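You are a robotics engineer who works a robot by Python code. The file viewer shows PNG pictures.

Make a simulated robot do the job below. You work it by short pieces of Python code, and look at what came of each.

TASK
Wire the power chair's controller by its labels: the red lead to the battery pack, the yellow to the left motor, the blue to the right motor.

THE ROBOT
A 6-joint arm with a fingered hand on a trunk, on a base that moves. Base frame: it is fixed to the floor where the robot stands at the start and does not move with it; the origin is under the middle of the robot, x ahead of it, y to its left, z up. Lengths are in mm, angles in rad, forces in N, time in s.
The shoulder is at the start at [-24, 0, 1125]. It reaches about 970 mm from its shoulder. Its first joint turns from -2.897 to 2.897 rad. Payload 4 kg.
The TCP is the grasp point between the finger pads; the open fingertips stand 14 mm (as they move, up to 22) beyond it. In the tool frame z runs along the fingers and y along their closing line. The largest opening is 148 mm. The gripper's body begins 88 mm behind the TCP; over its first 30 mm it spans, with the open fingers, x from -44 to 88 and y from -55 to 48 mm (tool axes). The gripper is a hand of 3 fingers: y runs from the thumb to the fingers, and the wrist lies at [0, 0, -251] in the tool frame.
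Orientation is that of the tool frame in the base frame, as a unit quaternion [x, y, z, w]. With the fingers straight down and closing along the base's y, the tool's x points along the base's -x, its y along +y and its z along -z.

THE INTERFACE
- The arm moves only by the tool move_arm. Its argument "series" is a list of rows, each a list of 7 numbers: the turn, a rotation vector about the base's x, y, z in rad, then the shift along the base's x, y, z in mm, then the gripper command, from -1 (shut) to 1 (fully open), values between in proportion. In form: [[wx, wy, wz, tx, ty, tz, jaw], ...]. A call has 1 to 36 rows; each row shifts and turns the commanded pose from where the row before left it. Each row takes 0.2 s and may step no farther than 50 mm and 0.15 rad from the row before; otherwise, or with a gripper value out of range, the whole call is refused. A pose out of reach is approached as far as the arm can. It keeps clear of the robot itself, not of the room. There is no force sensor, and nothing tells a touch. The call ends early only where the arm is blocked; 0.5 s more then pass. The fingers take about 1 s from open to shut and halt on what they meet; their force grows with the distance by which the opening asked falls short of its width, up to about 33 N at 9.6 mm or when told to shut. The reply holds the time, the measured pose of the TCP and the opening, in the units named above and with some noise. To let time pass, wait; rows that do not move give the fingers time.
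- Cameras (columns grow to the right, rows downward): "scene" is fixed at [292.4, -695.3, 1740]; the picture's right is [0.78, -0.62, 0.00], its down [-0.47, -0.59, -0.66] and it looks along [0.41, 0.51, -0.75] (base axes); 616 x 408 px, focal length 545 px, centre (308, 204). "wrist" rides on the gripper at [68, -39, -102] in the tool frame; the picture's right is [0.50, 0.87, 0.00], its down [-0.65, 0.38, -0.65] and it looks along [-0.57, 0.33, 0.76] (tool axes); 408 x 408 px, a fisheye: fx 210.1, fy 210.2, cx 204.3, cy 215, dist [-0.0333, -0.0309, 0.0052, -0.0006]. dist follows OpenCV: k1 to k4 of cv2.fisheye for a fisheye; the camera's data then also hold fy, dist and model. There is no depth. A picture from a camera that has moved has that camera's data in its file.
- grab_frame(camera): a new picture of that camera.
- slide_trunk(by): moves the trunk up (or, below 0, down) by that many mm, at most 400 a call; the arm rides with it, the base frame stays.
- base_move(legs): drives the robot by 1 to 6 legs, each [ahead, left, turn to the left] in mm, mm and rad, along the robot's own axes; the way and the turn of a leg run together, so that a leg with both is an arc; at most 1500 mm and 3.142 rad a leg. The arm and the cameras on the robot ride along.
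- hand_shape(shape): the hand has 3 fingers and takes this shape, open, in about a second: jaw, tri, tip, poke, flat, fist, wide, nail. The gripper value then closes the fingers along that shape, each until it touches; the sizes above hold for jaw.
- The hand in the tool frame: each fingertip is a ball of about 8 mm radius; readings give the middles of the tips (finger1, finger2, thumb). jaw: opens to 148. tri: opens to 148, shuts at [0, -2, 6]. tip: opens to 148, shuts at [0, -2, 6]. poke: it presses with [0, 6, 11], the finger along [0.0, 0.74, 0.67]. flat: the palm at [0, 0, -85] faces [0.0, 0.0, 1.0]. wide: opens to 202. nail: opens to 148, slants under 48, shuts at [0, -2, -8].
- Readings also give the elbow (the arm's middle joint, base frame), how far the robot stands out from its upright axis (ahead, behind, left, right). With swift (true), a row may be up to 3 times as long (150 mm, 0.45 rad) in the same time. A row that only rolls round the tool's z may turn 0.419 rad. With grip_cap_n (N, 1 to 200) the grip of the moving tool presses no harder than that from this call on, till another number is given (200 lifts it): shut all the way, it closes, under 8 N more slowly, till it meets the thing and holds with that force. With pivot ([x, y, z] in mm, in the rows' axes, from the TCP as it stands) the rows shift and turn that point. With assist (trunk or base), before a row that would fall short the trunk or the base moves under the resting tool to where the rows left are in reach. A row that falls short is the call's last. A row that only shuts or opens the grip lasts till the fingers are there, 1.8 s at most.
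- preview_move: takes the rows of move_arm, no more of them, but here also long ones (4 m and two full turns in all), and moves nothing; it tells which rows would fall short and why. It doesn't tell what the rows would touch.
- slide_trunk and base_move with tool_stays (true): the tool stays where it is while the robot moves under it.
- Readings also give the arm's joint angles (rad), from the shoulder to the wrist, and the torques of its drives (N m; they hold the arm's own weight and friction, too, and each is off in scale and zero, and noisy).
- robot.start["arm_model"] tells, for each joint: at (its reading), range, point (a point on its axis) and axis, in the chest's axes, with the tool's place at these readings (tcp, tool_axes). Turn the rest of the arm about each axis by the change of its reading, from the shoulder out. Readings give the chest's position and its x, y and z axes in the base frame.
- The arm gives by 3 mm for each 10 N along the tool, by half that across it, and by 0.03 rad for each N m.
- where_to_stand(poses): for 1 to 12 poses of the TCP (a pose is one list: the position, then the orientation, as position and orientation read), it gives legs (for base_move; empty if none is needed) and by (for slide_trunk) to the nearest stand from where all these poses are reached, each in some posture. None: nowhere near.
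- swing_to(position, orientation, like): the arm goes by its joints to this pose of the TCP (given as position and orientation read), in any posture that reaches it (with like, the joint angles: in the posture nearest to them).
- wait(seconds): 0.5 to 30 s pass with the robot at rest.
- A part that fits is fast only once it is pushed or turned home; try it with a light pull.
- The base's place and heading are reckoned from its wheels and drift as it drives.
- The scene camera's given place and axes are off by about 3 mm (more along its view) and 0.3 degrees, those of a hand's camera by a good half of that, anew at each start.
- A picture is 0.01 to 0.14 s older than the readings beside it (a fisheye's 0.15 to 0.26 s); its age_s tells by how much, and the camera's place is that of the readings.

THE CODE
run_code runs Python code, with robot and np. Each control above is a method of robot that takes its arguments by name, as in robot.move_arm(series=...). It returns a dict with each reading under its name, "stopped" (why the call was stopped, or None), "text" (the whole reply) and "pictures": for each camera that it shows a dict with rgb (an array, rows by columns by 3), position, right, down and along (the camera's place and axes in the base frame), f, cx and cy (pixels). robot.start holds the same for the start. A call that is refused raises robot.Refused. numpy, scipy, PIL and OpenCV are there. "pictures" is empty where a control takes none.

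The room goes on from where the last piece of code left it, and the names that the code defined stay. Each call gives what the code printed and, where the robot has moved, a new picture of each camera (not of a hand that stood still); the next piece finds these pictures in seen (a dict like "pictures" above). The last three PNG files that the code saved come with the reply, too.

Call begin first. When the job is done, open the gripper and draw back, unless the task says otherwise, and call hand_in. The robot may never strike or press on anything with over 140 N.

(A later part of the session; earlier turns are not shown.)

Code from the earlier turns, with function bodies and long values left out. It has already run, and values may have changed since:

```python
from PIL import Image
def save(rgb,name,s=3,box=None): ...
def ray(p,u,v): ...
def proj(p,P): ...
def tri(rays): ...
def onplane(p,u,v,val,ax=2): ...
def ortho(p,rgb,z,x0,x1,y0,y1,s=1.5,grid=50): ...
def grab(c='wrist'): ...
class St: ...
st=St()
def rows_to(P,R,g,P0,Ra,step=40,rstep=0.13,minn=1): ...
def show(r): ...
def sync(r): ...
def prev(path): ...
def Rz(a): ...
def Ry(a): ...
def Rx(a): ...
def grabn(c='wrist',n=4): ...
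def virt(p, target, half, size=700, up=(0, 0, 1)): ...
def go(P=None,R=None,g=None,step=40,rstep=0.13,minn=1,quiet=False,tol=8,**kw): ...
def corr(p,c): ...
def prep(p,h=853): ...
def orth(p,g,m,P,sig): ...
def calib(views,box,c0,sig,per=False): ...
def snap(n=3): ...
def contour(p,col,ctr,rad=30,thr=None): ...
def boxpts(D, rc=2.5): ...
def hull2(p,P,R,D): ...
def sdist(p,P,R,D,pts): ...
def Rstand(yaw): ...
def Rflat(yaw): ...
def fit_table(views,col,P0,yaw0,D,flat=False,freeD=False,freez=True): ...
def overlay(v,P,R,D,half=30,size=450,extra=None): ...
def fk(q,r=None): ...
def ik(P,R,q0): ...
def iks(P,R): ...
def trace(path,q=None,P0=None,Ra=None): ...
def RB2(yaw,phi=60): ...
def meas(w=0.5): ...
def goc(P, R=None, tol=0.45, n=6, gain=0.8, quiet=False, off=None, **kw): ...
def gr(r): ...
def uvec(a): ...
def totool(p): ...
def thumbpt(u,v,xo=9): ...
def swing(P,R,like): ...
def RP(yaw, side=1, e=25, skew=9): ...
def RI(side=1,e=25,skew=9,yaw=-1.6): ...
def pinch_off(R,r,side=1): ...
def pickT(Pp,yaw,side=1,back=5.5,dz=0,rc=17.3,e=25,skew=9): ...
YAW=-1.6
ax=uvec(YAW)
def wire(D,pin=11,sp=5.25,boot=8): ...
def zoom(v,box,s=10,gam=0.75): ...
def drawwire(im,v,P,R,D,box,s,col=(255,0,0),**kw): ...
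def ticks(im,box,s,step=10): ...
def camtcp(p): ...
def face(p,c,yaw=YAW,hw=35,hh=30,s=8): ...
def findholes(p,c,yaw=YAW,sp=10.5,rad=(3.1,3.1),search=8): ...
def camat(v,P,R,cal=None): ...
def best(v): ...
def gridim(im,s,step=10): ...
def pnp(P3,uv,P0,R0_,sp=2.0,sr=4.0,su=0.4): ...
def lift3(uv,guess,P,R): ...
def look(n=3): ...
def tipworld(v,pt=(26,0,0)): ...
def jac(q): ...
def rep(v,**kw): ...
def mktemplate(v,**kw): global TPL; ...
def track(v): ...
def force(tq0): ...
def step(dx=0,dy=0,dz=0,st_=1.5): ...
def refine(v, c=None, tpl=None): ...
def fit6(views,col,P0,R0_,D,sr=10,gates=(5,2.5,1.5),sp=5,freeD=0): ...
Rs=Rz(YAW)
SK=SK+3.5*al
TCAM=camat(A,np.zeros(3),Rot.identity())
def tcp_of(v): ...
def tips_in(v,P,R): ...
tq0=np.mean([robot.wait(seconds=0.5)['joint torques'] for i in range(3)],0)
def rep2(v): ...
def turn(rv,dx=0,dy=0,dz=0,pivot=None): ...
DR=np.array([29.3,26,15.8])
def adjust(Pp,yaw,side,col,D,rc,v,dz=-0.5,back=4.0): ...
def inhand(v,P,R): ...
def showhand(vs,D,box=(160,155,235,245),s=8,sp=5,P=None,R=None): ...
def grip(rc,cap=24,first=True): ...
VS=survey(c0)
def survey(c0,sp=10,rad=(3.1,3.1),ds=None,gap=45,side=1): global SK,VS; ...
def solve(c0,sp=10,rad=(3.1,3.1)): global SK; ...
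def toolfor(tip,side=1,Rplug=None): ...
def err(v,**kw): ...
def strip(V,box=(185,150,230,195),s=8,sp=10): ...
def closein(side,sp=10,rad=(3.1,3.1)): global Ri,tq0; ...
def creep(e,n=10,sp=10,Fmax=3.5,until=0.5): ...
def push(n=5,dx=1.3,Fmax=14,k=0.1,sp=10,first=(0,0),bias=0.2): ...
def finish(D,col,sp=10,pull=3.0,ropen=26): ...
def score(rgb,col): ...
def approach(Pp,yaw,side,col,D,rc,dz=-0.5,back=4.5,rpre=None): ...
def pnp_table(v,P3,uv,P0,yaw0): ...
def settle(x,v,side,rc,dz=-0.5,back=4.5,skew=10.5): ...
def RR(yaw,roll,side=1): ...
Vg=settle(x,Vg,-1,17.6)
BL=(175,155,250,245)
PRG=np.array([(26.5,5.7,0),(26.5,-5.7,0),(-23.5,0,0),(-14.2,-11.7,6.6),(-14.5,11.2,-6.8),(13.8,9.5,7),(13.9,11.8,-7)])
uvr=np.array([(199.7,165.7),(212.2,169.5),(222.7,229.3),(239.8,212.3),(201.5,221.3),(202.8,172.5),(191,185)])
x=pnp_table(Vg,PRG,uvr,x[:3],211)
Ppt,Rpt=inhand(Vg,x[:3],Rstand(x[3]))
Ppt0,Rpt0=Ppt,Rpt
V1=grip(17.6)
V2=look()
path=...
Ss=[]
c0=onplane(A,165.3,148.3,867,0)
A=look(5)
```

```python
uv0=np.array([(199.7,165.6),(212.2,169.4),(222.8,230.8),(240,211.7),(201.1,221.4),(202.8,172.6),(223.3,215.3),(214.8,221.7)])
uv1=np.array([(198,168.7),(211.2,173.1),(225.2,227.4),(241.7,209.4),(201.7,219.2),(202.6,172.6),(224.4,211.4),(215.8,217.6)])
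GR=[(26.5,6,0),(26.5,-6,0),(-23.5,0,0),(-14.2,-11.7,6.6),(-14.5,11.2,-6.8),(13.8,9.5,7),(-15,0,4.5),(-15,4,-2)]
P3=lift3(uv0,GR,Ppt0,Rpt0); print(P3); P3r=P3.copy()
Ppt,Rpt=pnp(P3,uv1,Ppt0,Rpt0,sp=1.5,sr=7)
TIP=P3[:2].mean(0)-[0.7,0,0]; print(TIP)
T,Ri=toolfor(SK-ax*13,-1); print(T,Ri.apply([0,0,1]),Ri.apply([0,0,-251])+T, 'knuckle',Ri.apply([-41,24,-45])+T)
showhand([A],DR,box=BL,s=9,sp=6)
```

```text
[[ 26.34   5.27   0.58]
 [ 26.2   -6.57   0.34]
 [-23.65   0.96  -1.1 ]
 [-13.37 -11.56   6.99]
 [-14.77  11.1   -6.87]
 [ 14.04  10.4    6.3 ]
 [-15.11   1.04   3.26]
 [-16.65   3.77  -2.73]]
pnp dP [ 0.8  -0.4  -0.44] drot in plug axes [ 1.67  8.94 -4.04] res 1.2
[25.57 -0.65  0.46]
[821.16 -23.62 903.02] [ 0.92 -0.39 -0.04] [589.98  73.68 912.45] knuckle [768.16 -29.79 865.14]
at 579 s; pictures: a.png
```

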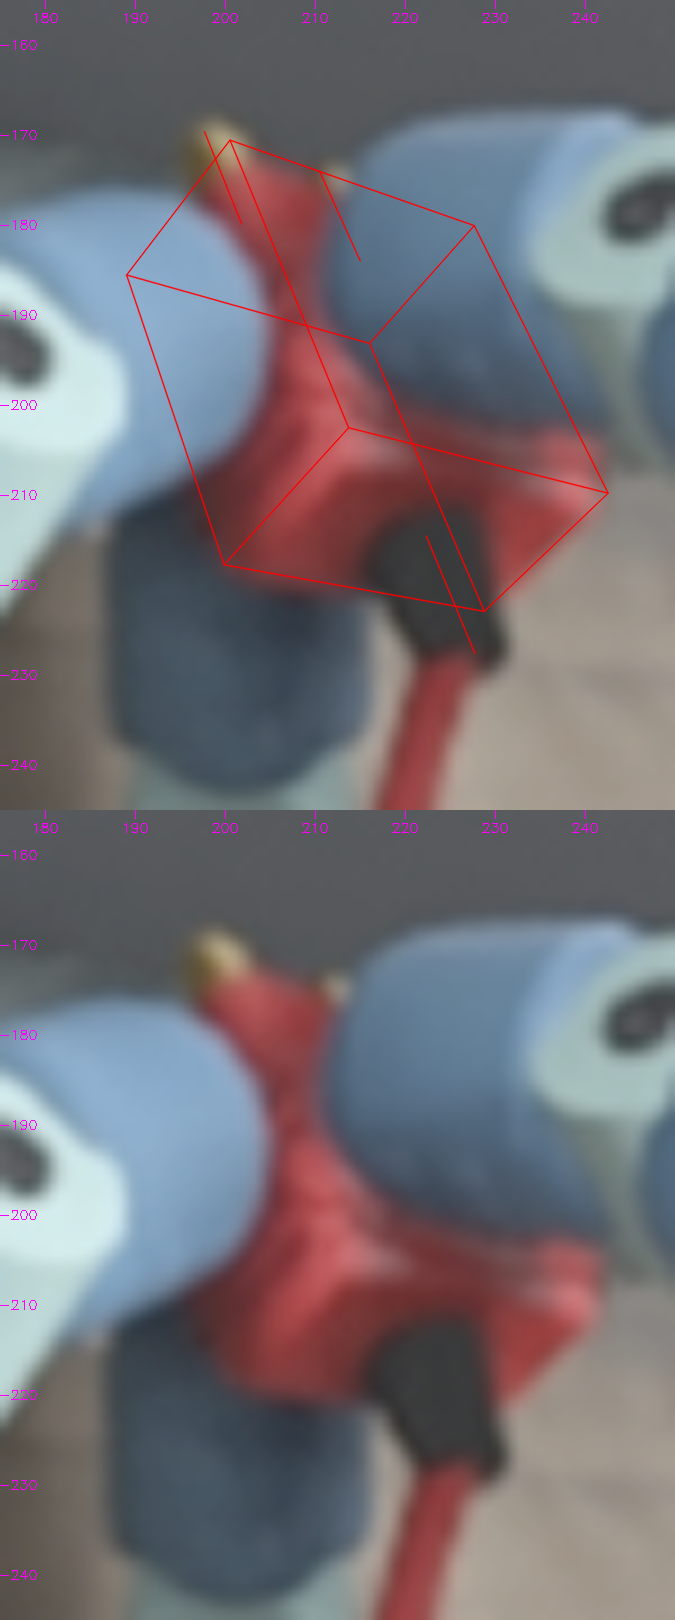

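```python
def closein(side,sp=10,rad=(3.1,3.1),pitch=0,box=(185,150,230,195)):
    global tq0,Ri
    T,Ri=toolfor(SK-ax*12,side,Rz(YAW)*Ry(pitch)*Rx(90+90*side)); print(T,'tool z',Ri.apply([0,0,1]),'wrist',Ri.apply([0,0,-251])+T,prev([(T+ax*25,Ri)]).split('\n')[0])
    go(T-ax*3+[0,0,10],Ri,step=10,rstep=0.05,quiet=True); go(T,step=3,quiet=True); v=look(4); V=[v]
    print(mktemplate(v,sp=sp,rad=rad)); e=rep(v); tq=[st.r['joint torques']]
    for gap in (9,6.5,4.5):
        v=step(e[0]-gap,0.8*e[1],0.8*e[2]); e=rep(v); V.append(v); tq.append(st.r['joint torques'])
    tq0=np.mean(tq,0); strip(V,sp=sp,box=box); return e
SK=SK+np.array([0.6,-0.5,-0.5])
e=closein(-1,sp=11.9,rad=(4,3.1),pitch=4.8,box=(180,150,225,195))
S=grabn('scene'); save(S['rgb'],'b.png',7,(140,100,350,250))
```

```text
[822.67 -24.14 905.21] tool z [ 0.91 -0.39 -0.12] wrist [593.1   73.1  934.18] every row is in reach
(array([866.55, -35.1 , 906.48]), 0.8059143424034119)
err(gap,left,up) [12.87  0.63  1.99] m 1.0 lag [-0.97  0.14 -0.11] tq [-3.05, -26.98, 0.36, -4.83, -0.71, 1.08, 0.07] w 14.4
err(gap,left,up) [ 8.57 -0.3   0.6 ] m 1.0 lag [-0.06  0.44 -0.3 ] tq [-2.7, -26.79, 0.02, -4.98, -0.8, 1.08, 0.07] w 14.4
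err(gap,left,up) [ 6.96 -0.42  0.11] m 0.99 lag [-1.12  1.04 -1.18] tq [-3.05, -26.94, 0.15, -5.19, -0.74, 1.07, 0.06] w 14.4
err(gap,left,up) [ 4.22 -0.08 -0.65] m 0.99 lag [-0.47  0.85 -0.77] tq [-2.86, -26.64, 0.32, -5.03, -0.75, 1.07, 0.06] w 14.6
at 585 s; pictures: scene, wrist, a.png, b.png
```

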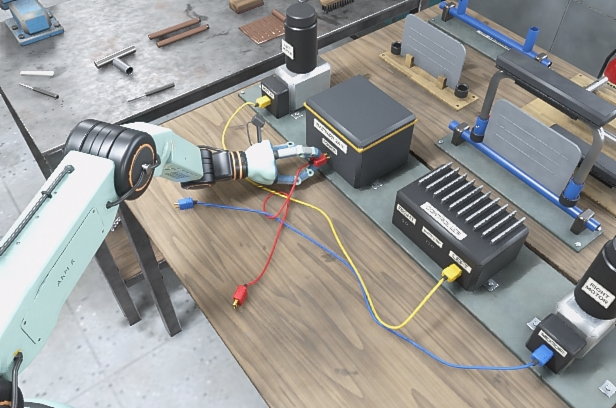

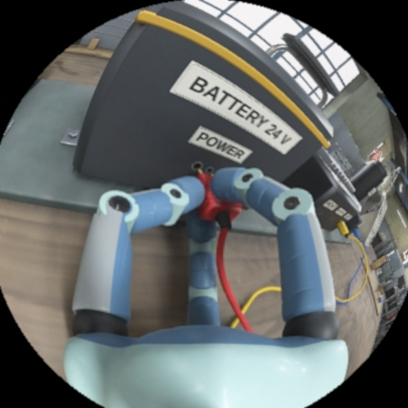

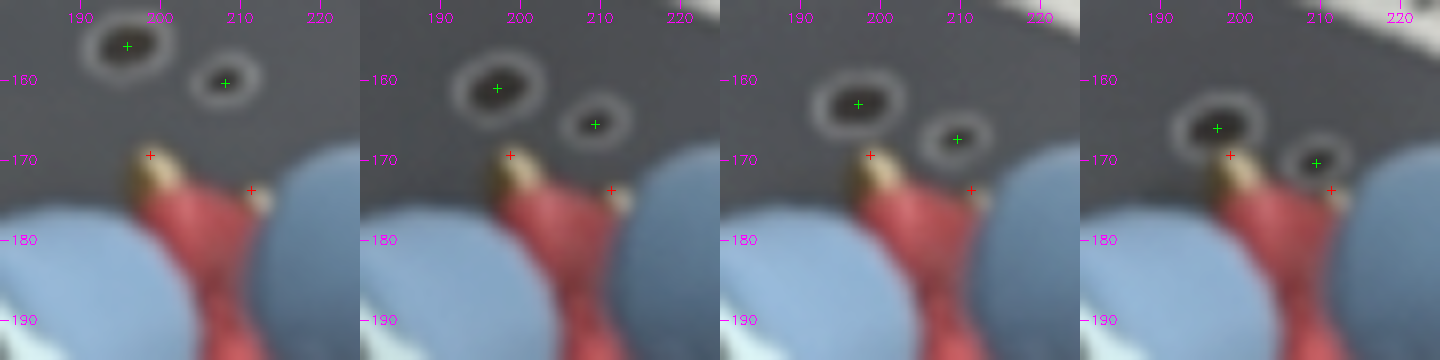

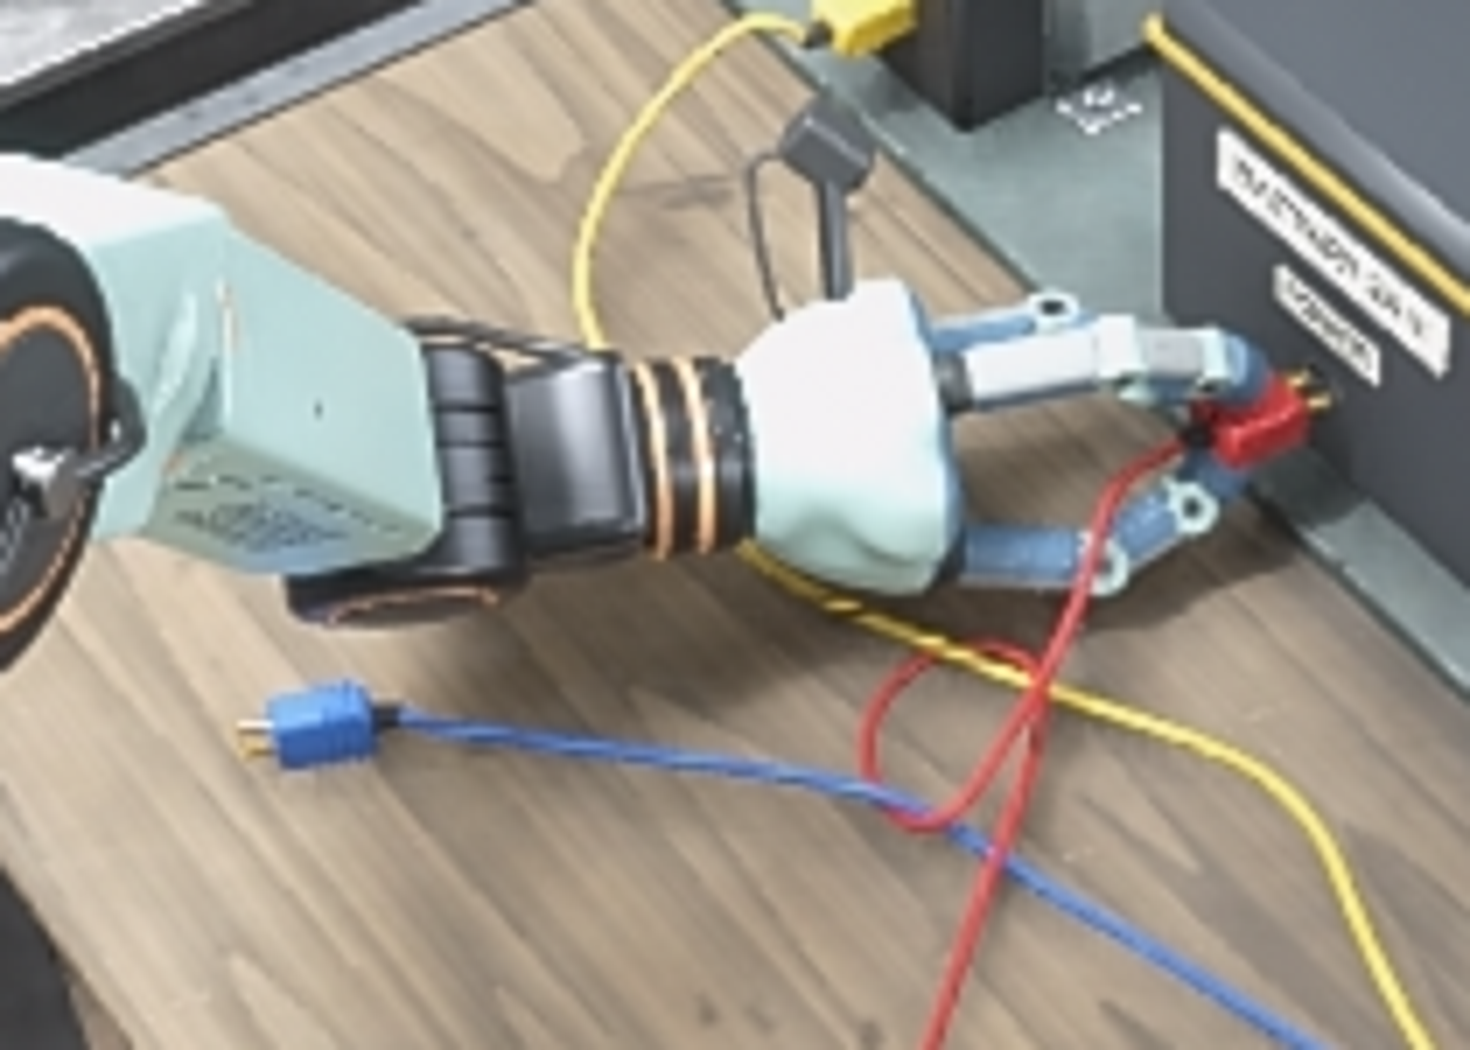

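```python
import inspect
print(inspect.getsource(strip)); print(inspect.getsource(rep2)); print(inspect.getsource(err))
e=creep(e,sp=11.9)
```

```text
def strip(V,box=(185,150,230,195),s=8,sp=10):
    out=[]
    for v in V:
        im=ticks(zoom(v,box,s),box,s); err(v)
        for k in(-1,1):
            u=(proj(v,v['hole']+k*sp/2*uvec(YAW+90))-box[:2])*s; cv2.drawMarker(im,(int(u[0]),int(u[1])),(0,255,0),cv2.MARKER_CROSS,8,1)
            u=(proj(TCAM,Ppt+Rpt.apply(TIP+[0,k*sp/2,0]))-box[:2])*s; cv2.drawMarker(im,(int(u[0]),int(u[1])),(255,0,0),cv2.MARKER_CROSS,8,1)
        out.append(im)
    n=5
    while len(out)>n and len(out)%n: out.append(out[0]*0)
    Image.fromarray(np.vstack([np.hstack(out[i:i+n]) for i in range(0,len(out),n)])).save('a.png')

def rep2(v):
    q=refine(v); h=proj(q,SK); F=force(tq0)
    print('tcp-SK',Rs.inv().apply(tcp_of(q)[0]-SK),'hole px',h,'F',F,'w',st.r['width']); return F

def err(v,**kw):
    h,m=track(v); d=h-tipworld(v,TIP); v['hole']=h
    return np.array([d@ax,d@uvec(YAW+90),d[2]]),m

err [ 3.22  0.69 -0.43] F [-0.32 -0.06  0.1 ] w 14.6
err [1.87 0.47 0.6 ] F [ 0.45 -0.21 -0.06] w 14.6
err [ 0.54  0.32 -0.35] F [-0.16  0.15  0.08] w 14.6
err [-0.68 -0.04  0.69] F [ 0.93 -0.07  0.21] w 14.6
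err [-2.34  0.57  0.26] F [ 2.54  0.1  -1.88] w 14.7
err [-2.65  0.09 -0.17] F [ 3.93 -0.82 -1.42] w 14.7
at 591 s; pictures: scene, wrist, a.png
```

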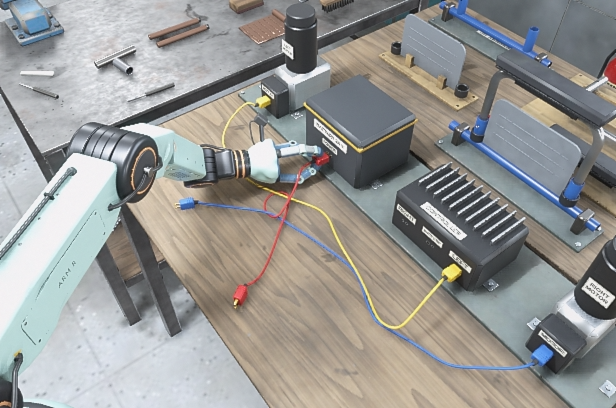

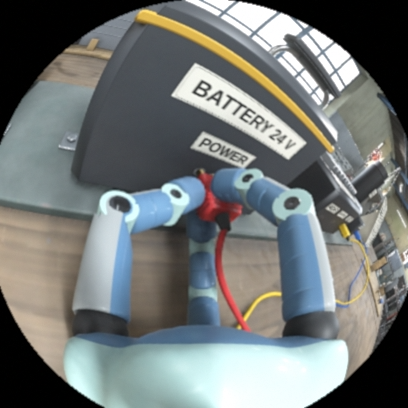

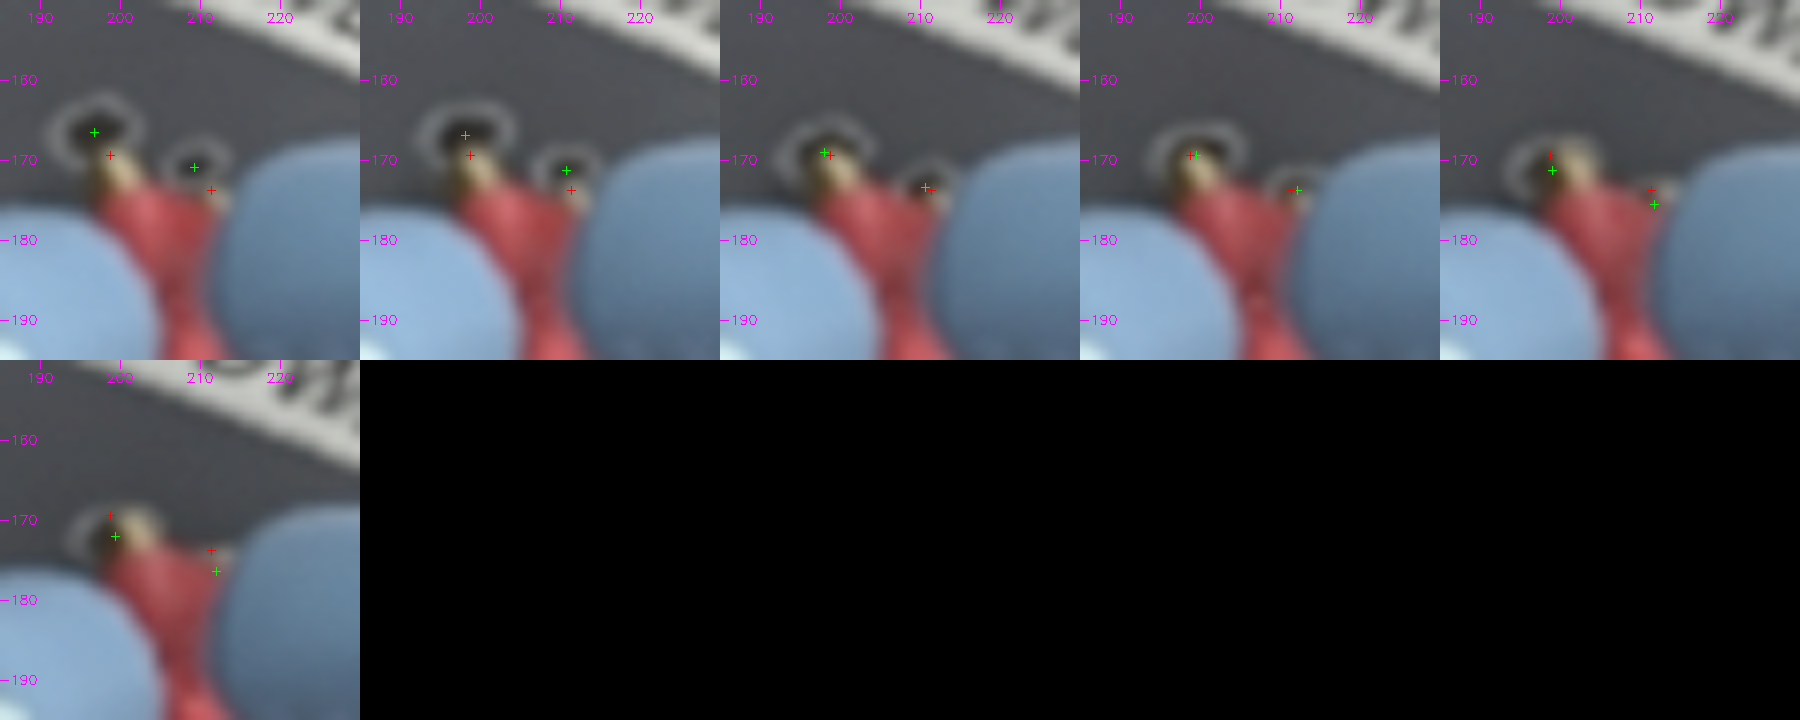

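```python
v0=look(4)
v=step(-4); v=look(6); print(err(v)[0],force(tq0))
box=(180,150,250,235)
print(TCAM.keys())
Image.fromarray(np.hstack([ticks(zoom(x,box,9),box,9) for x in (A,v0,v)])).save('a.png')
```

```text
[0.81 1.71 0.48] [ 0.67 -0.24  0.07]
dict_keys(['position', 'right', 'down', 'along', 'f', 'cx', 'cy', 'fy', 'dist', 'model', 'age_s', 'rgb', 'tcp', 'R', 'tips', 'q', 'cmdP', 'cmdR', 'P', 'hole'])
at 593 s; pictures: scene, wrist, a.png
```

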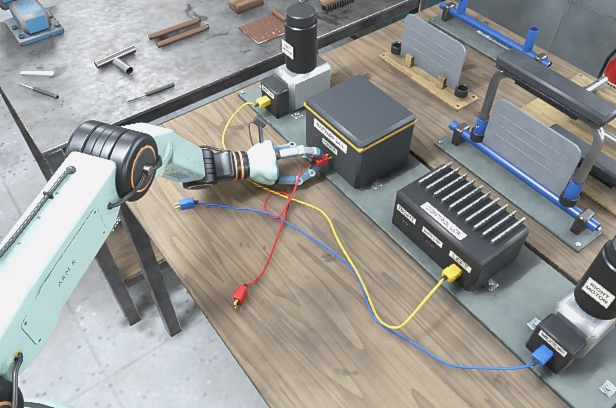

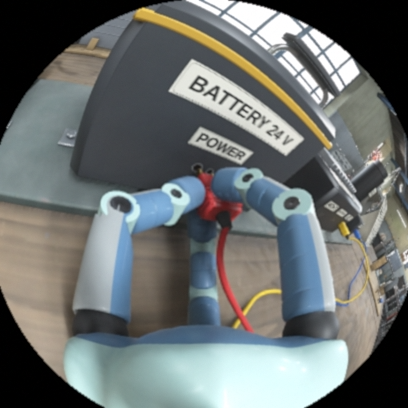

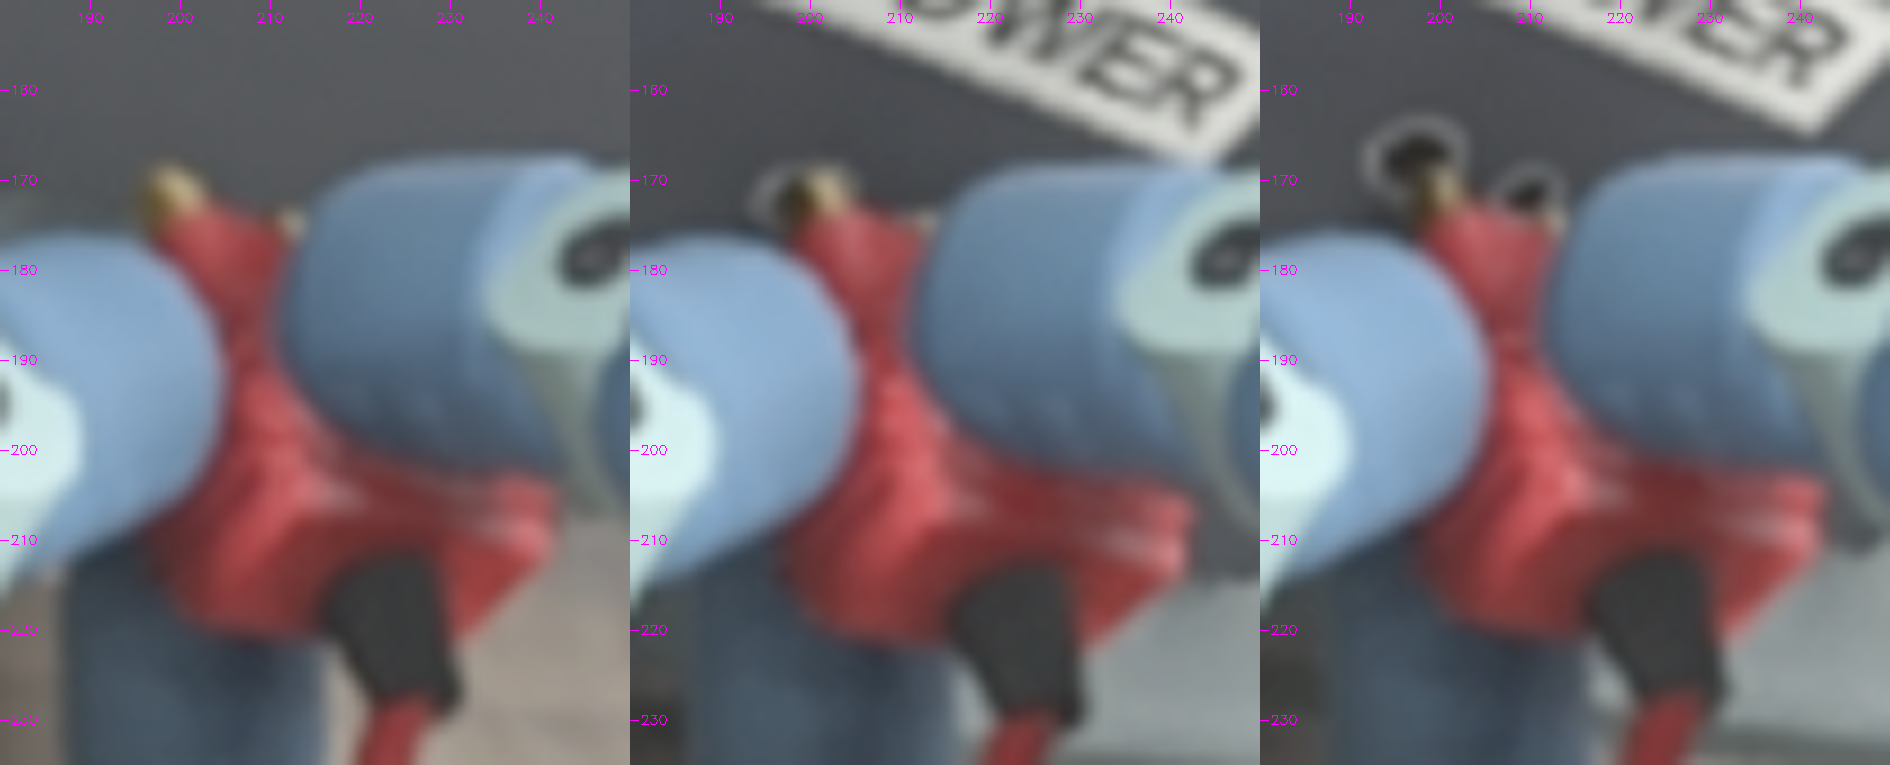

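```python
tipc=Ppt+Rpt.apply(TIP); print(proj(TCAM,Ppt+Rpt.apply(P3[0])),proj(TCAM,Ppt+Rpt.apply(P3[1])),P3[:2])
dist=np.linalg.norm(tipc-TCAM['position']); print(dist)
Ppt=Ppt+np.array(TCAM['right'])*1.3*dist/210
h=v['hole']
for nm,d in (('fwd',ax),('left',uvec(YAW+90)),('up',np.array([0,0,1.]))): print(nm,proj(v,h+d)-proj(v,h))
e,_=err(v); print(e)
V=[v]
v=step(0,0.9*e[1],e[2]-0.8); v=look(5); V.append(v); e,_=err(v); print(e,force(tq0))
for i in range(3):
    v=step(0.9); v=look(5); V.append(v); e,_=err(v); F=force(tq0); print(e,F)
    if F[0]>2.5: break
strip(V,box=(188,158,222,188),s=11,sp=11.9)
```

```text
[198.65 168.64] [211.05 173.33] [[26.34  5.27  0.58]
 [26.2  -6.57  0.34]]
155.6906149174054
fwd [-0.31 -0.94]
left [-1.07 -0.37]
up [ 0.79 -0.89]
[ 1.03  2.47 -0.08]
[ 1.03 -0.57 -0.33] [ 0.26  0.06 -0.07]
[ 0.68 -0.2  -0.08] [0.25 0.14 0.07]
[ 0.53 -0.14 -0.36] [ 0.26 -0.12 -0.05]
[-0.77 -0.1   0.61] [ 1.19  0.11 -0.44]
at 599 s; pictures: scene, wrist, a.png
```

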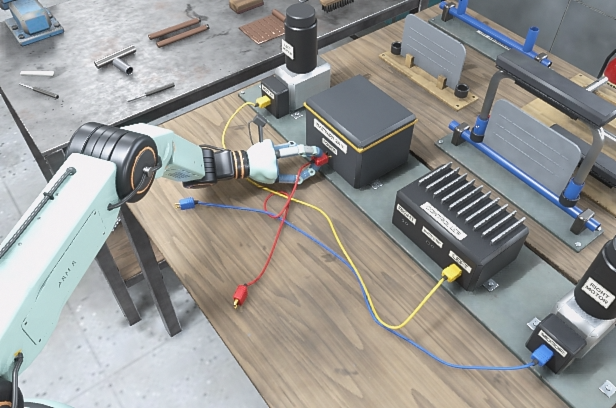

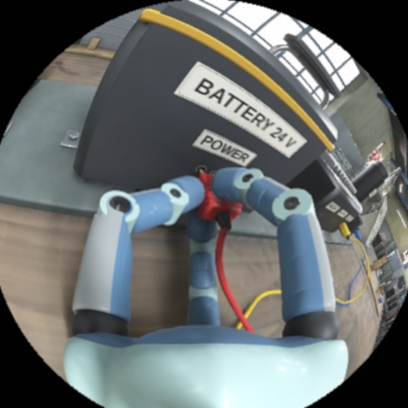

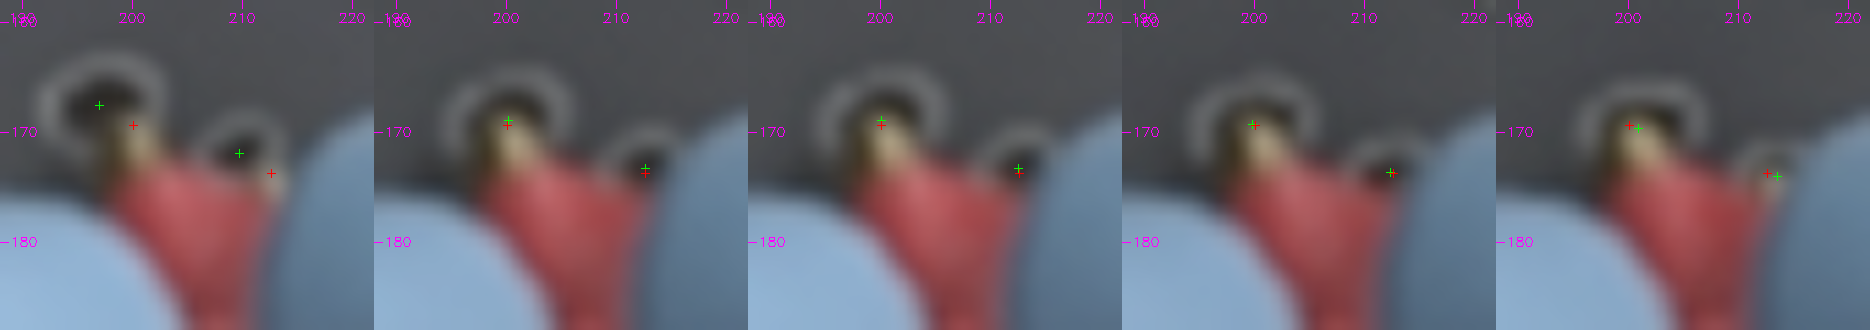

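```python
V=[v]
for i in range(4):
    F=force(tq0)
    v=step(1.0,0.25 if i>0 else 0,np.clip(-F[2]*0.1,-0.3,0.3)); v=look(5); V.append(v); e,_=err(v); F=force(tq0); print(e,F)
    if F[0]>6: break
strip(V,box=(188,158,222,188),s=11,sp=11.9)
```

```text
[-1.29 -0.57 -0.06] [ 2.03 -0.11 -2.28]
[-2.57 -0.39 -0.05] [ 2.02  0.02 -1.56]
[-3.63 -0.63 -0.54] [ 3.41  0.28 -0.78]
[-4.2  -1.24 -0.82] [ 4.1   0.37 -0.8 ]
at 606 s; pictures: scene, wrist, a.png
```

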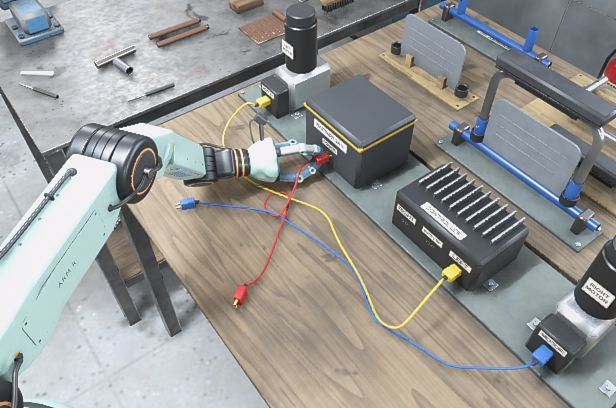

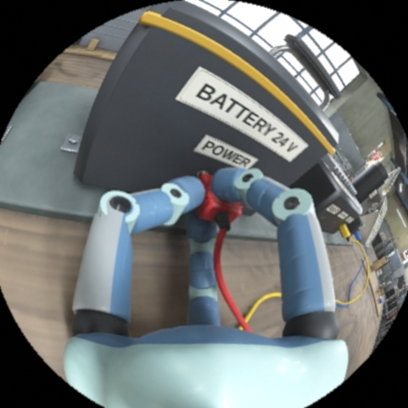

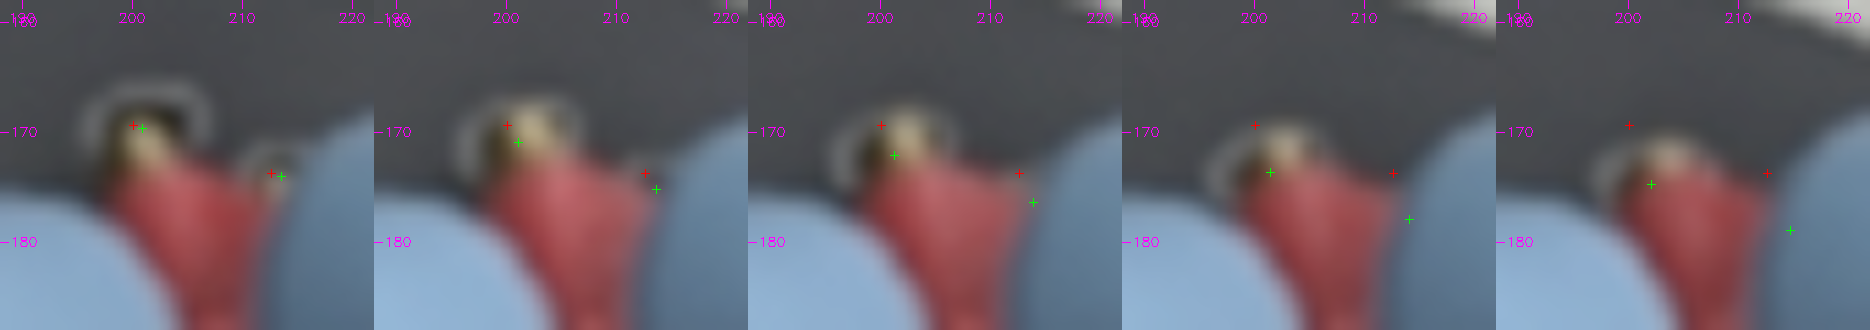

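```python
def push(n=5,dx=1.3,Fmax=14,k=0.1,sp=10,first=(0,0),bias=0.2,box=(175,155,250,245)):
    V=[]
    for i in range(n):
        F=force(tq0)
        d=first if i==0 else (np.clip(-(F[1]-bias*F[0])*k,-0.5,0.5),np.clip(-F[2]*k,-0.5,0.5))
        v=step(dx,*d); V.append(v); F=rep2(v)
        if F[0]>Fmax: break
    strip(V[-10:],box=box,s=5,sp=sp); return V
V=push(9,sp=11.9,bias=-0.15,Fmax=16.5)
```

```text
tcp-SK [-27.48  13.02   0.98] hole px [209.12 177.74] F [ 5.01 -0.42 -0.87] w 13.5
tcp-SK [-26.8   12.75   0.95] hole px [209.09 178.29] F [ 5.83 -0.54 -0.63] w 13.6
tcp-SK [-26.34  13.26   1.39] hole px [209.42 179.3 ] F [ 8.24 -0.28  0.9 ] w 13.6
tcp-SK [-25.91  13.28   1.36] hole px [209.62 179.71] F [ 9.9  -0.63  0.36] w 13.8
tcp-SK [-25.71  13.47   1.28] hole px [209.95 179.91] F [10.51 -0.55  0.24] w 13.8
tcp-SK [-24.65  13.75   1.29] hole px [210.59 181.07] F [14.   -0.58  0.97] w 14.1
tcp-SK [-24.04  14.25   1.27] hole px [211.34 181.85] F [15.86 -0.98  0.66] w 13.4
tcp-SK [-23.18  14.62   0.5 ] hole px [212.67 182.19] F [16.17 -1.44 -0.28] w 14.4
tcp-SK [-22.87  14.89   0.55] hole px [213.02 182.63] F [17.76 -1.18 -0.07] w 14.4
at 615 s; pictures: scene, wrist, a.png
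```

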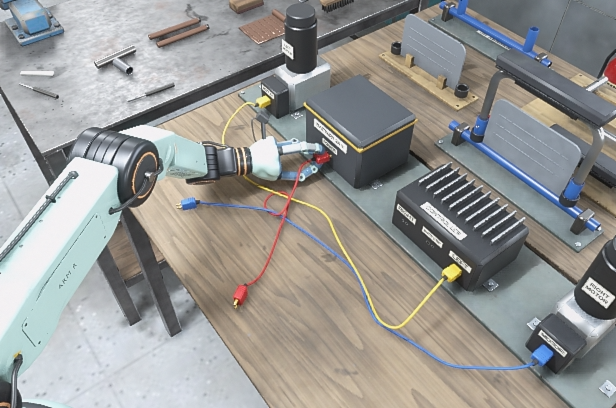

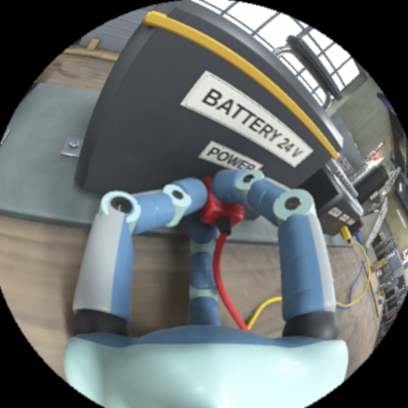

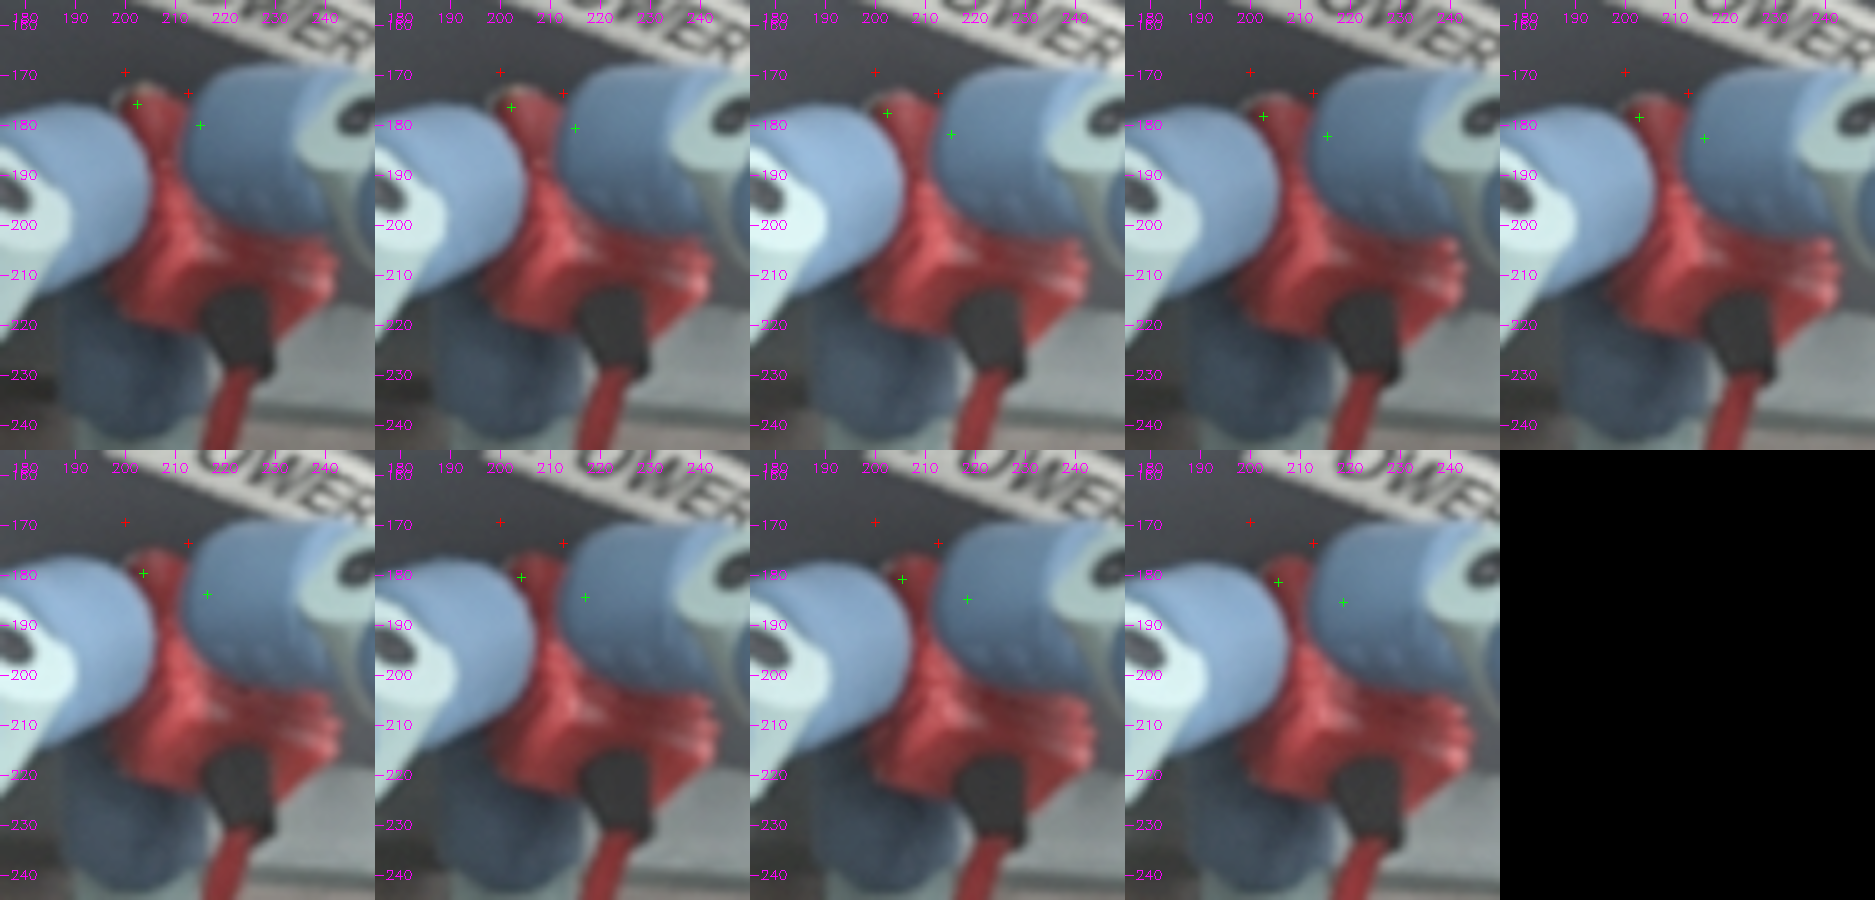

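```python
V=[]
for rv in [(0,-1.0,0),(0,0,1.2),(0,0,-1.2),(0,0,-1.2),(0,0,1.2)]:
    v=turn(rv); print(rv,end=' '); F=rep2(v); V.append(v)
print(st.R.apply([0,0,-251])+st.P)
V2=push(2,dx=1.0,sp=11.9,bias=-0.15,Fmax=20)
strip((V+V2),box=(175,155,250,245),s=5,sp=11.9)
```

```text
(0, -1.0, 0) tcp-SK [-22.44  14.75   0.17] hole px [213.02 183.05] F [17.1  -1.84  0.59] w 14.4
(0, 0, 1.2) tcp-SK [-22.18  13.9   -0.11] hole px [213.04 183.23] F [17.1  -3.3   0.58] w 14.7
(0, 0, -1.2) tcp-SK [-21.68  14.35  -0.29] hole px [213.26 183.28] F [17.26 -1.76 -0.76] w 14.8
(0, 0, -1.2) tcp-SK [-21.63  14.89  -0.14] hole px [213.13 183.18] F [17.84 -2.49  0.3 ] w 14.4
(0, 0, 1.2) tcp-SK [-21.56  14.94  -0.24] hole px [213.88 183.64] F [17.55 -1.27 -0.16] w 14.4
[622.63  75.14 930.97]
tcp-SK [-20.96  14.93   0.12] hole px [213.8  184.56] F [16.94 -2.16 -0.42] w 15.0
tcp-SK [-19.39  15.03   0.17] hole px [214.44 186.26] F [17.7  -2.74  0.01] w 15.7
at 623 s; pictures: scene, wrist, a.png
```

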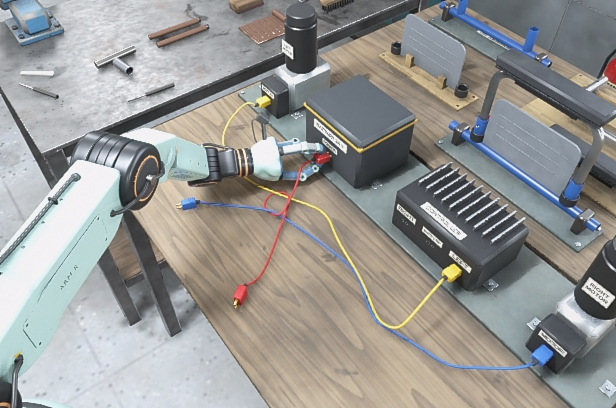

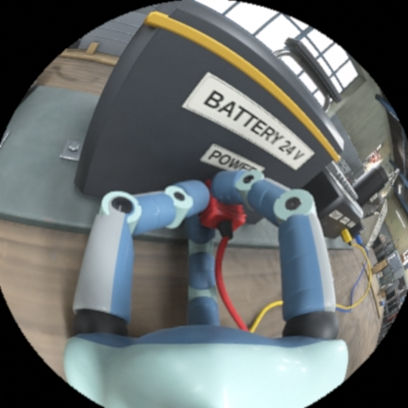

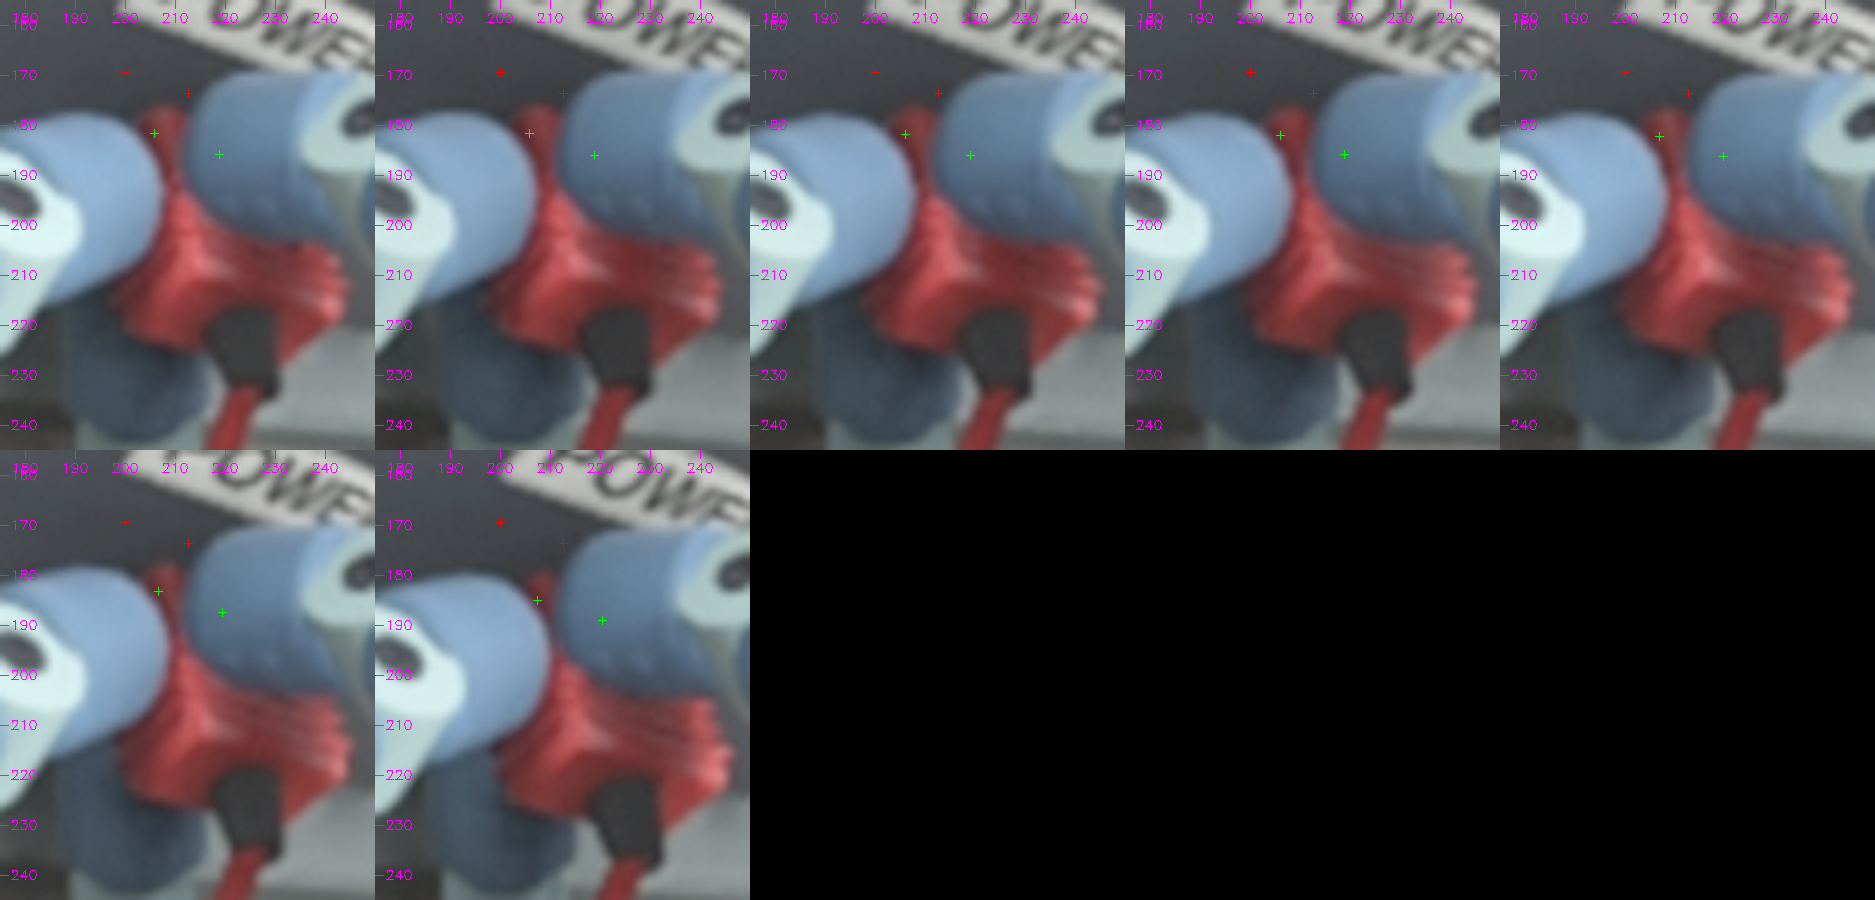

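```python
for i in range(4):
    F=force(tq0)
    if F[0]<1: break
    v=step(-min(3,F[0]/2.6),np.clip(-F[1]*0.2,-.6,.6),np.clip(-F[2]*0.2,-.6,.6)); rep2(v)
Pg,Rg=st.P.copy(),st.R
go(g=gr(21),quiet=True); robot.wait(seconds=0.5)
go(g=gr(26),quiet=True); robot.wait(seconds=0.5)
R3=refine(look())
go(st.P-st.R.apply([0,0,1])*20,step=4,quiet=True); R4=refine(look())
Image.fromarray(np.hstack([overlay(R4,SK-ax*DR[0]/2,Rs,DR,half=35,size=600),gridim(face(R4,SK,hw=30,hh=30,s=10),10,5)])).save('b.png')
Image.fromarray(np.hstack([overlay(R3,SK-ax*DR[0]/2,Rs,DR,half=35,size=600),overlay(R4,SK-ax*(DR[0]/2+4),Rs,DR,half=35,size=600)])).save('a.png')
```

```text
tcp-SK [-20.04  14.91   0.17] hole px [214.08 185.55] F [11.73 -2.11 -0.38] w 15.6
tcp-SK [-21.19  14.29   0.02] hole px [213.12 184.02] F [ 4.63 -2.65 -0.49] w 13.8
tcp-SK [-21.55  14.5    0.05] hole px [213.18 183.76] F [ 2.95 -1.21 -0.41] w 13.8
tcp-SK [-22.35  14.34   0.24] hole px [212.55 183.07] F [ 0.26 -2.03 -0.57] w 13.8
at 633 s; pictures: scene, wrist, b.png, a.png
```

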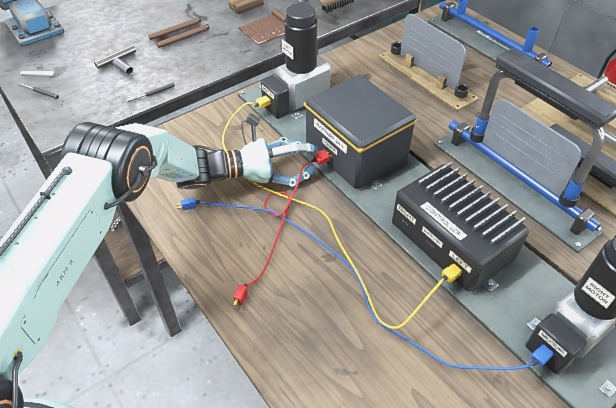

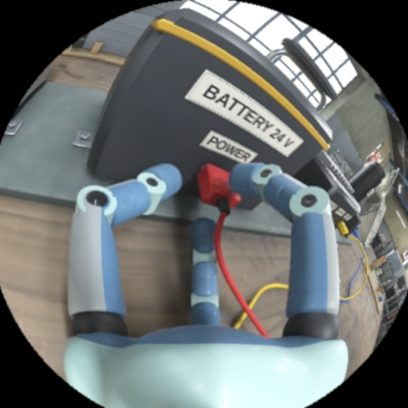

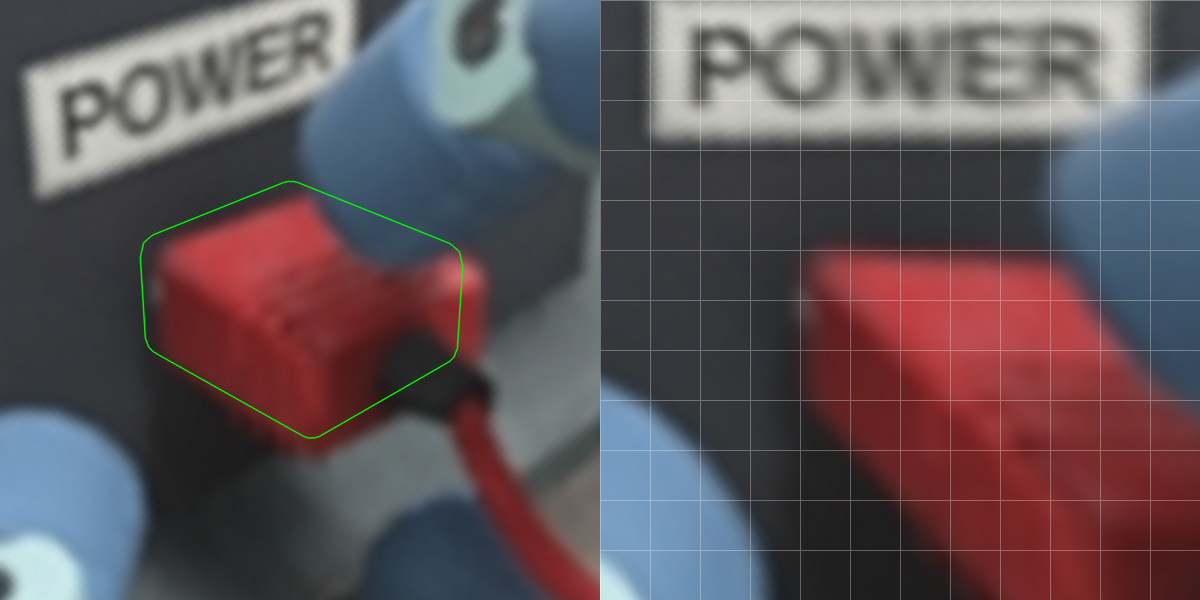

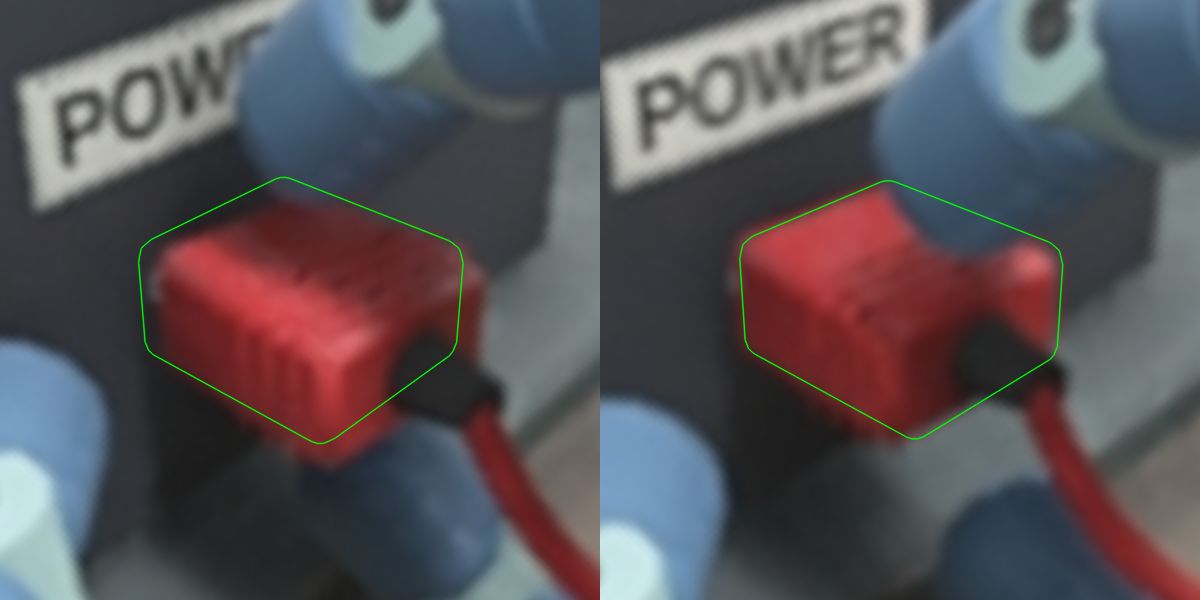

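```python
print(Ppt,Ppt0, np.round(Rpt.as_matrix(),3))
Rp=Rz(YAW); Pp=SK-ax*(3+14.65)
print('tips now',[Rp.inv().apply(np.array(t)-Pp).round(1) for t in (R3['tips'] if not isinstance(R3['tips'],dict) else R3['tips'].values())])
print(st.r.keys())
```

```text
[2.41 7.58 9.48] [1.12 7.15 9.92] [[ 0.06  0.04  1.  ]
 [-0.36 -0.93  0.06]
 [ 0.93 -0.36 -0.04]]
tips now [array([-828. ,   25.5, -898.7]), array([-872.4,   24.4, -899.1]), array([-848.6,  -13.4, -899.2])]
dict_keys(['stopped', 'text', 'time_s', 'position', 'orientation', 'width', 'shape', 'fingertips', 'joint angles', 'joint torques', 'elbow', 'trunk travel left (down, up)', 'robot x, y, heading', 'stands out', 'chest position', 'chest axes', 'pictures'])
at 633 s; pictures: none, as the robot has not moved
```

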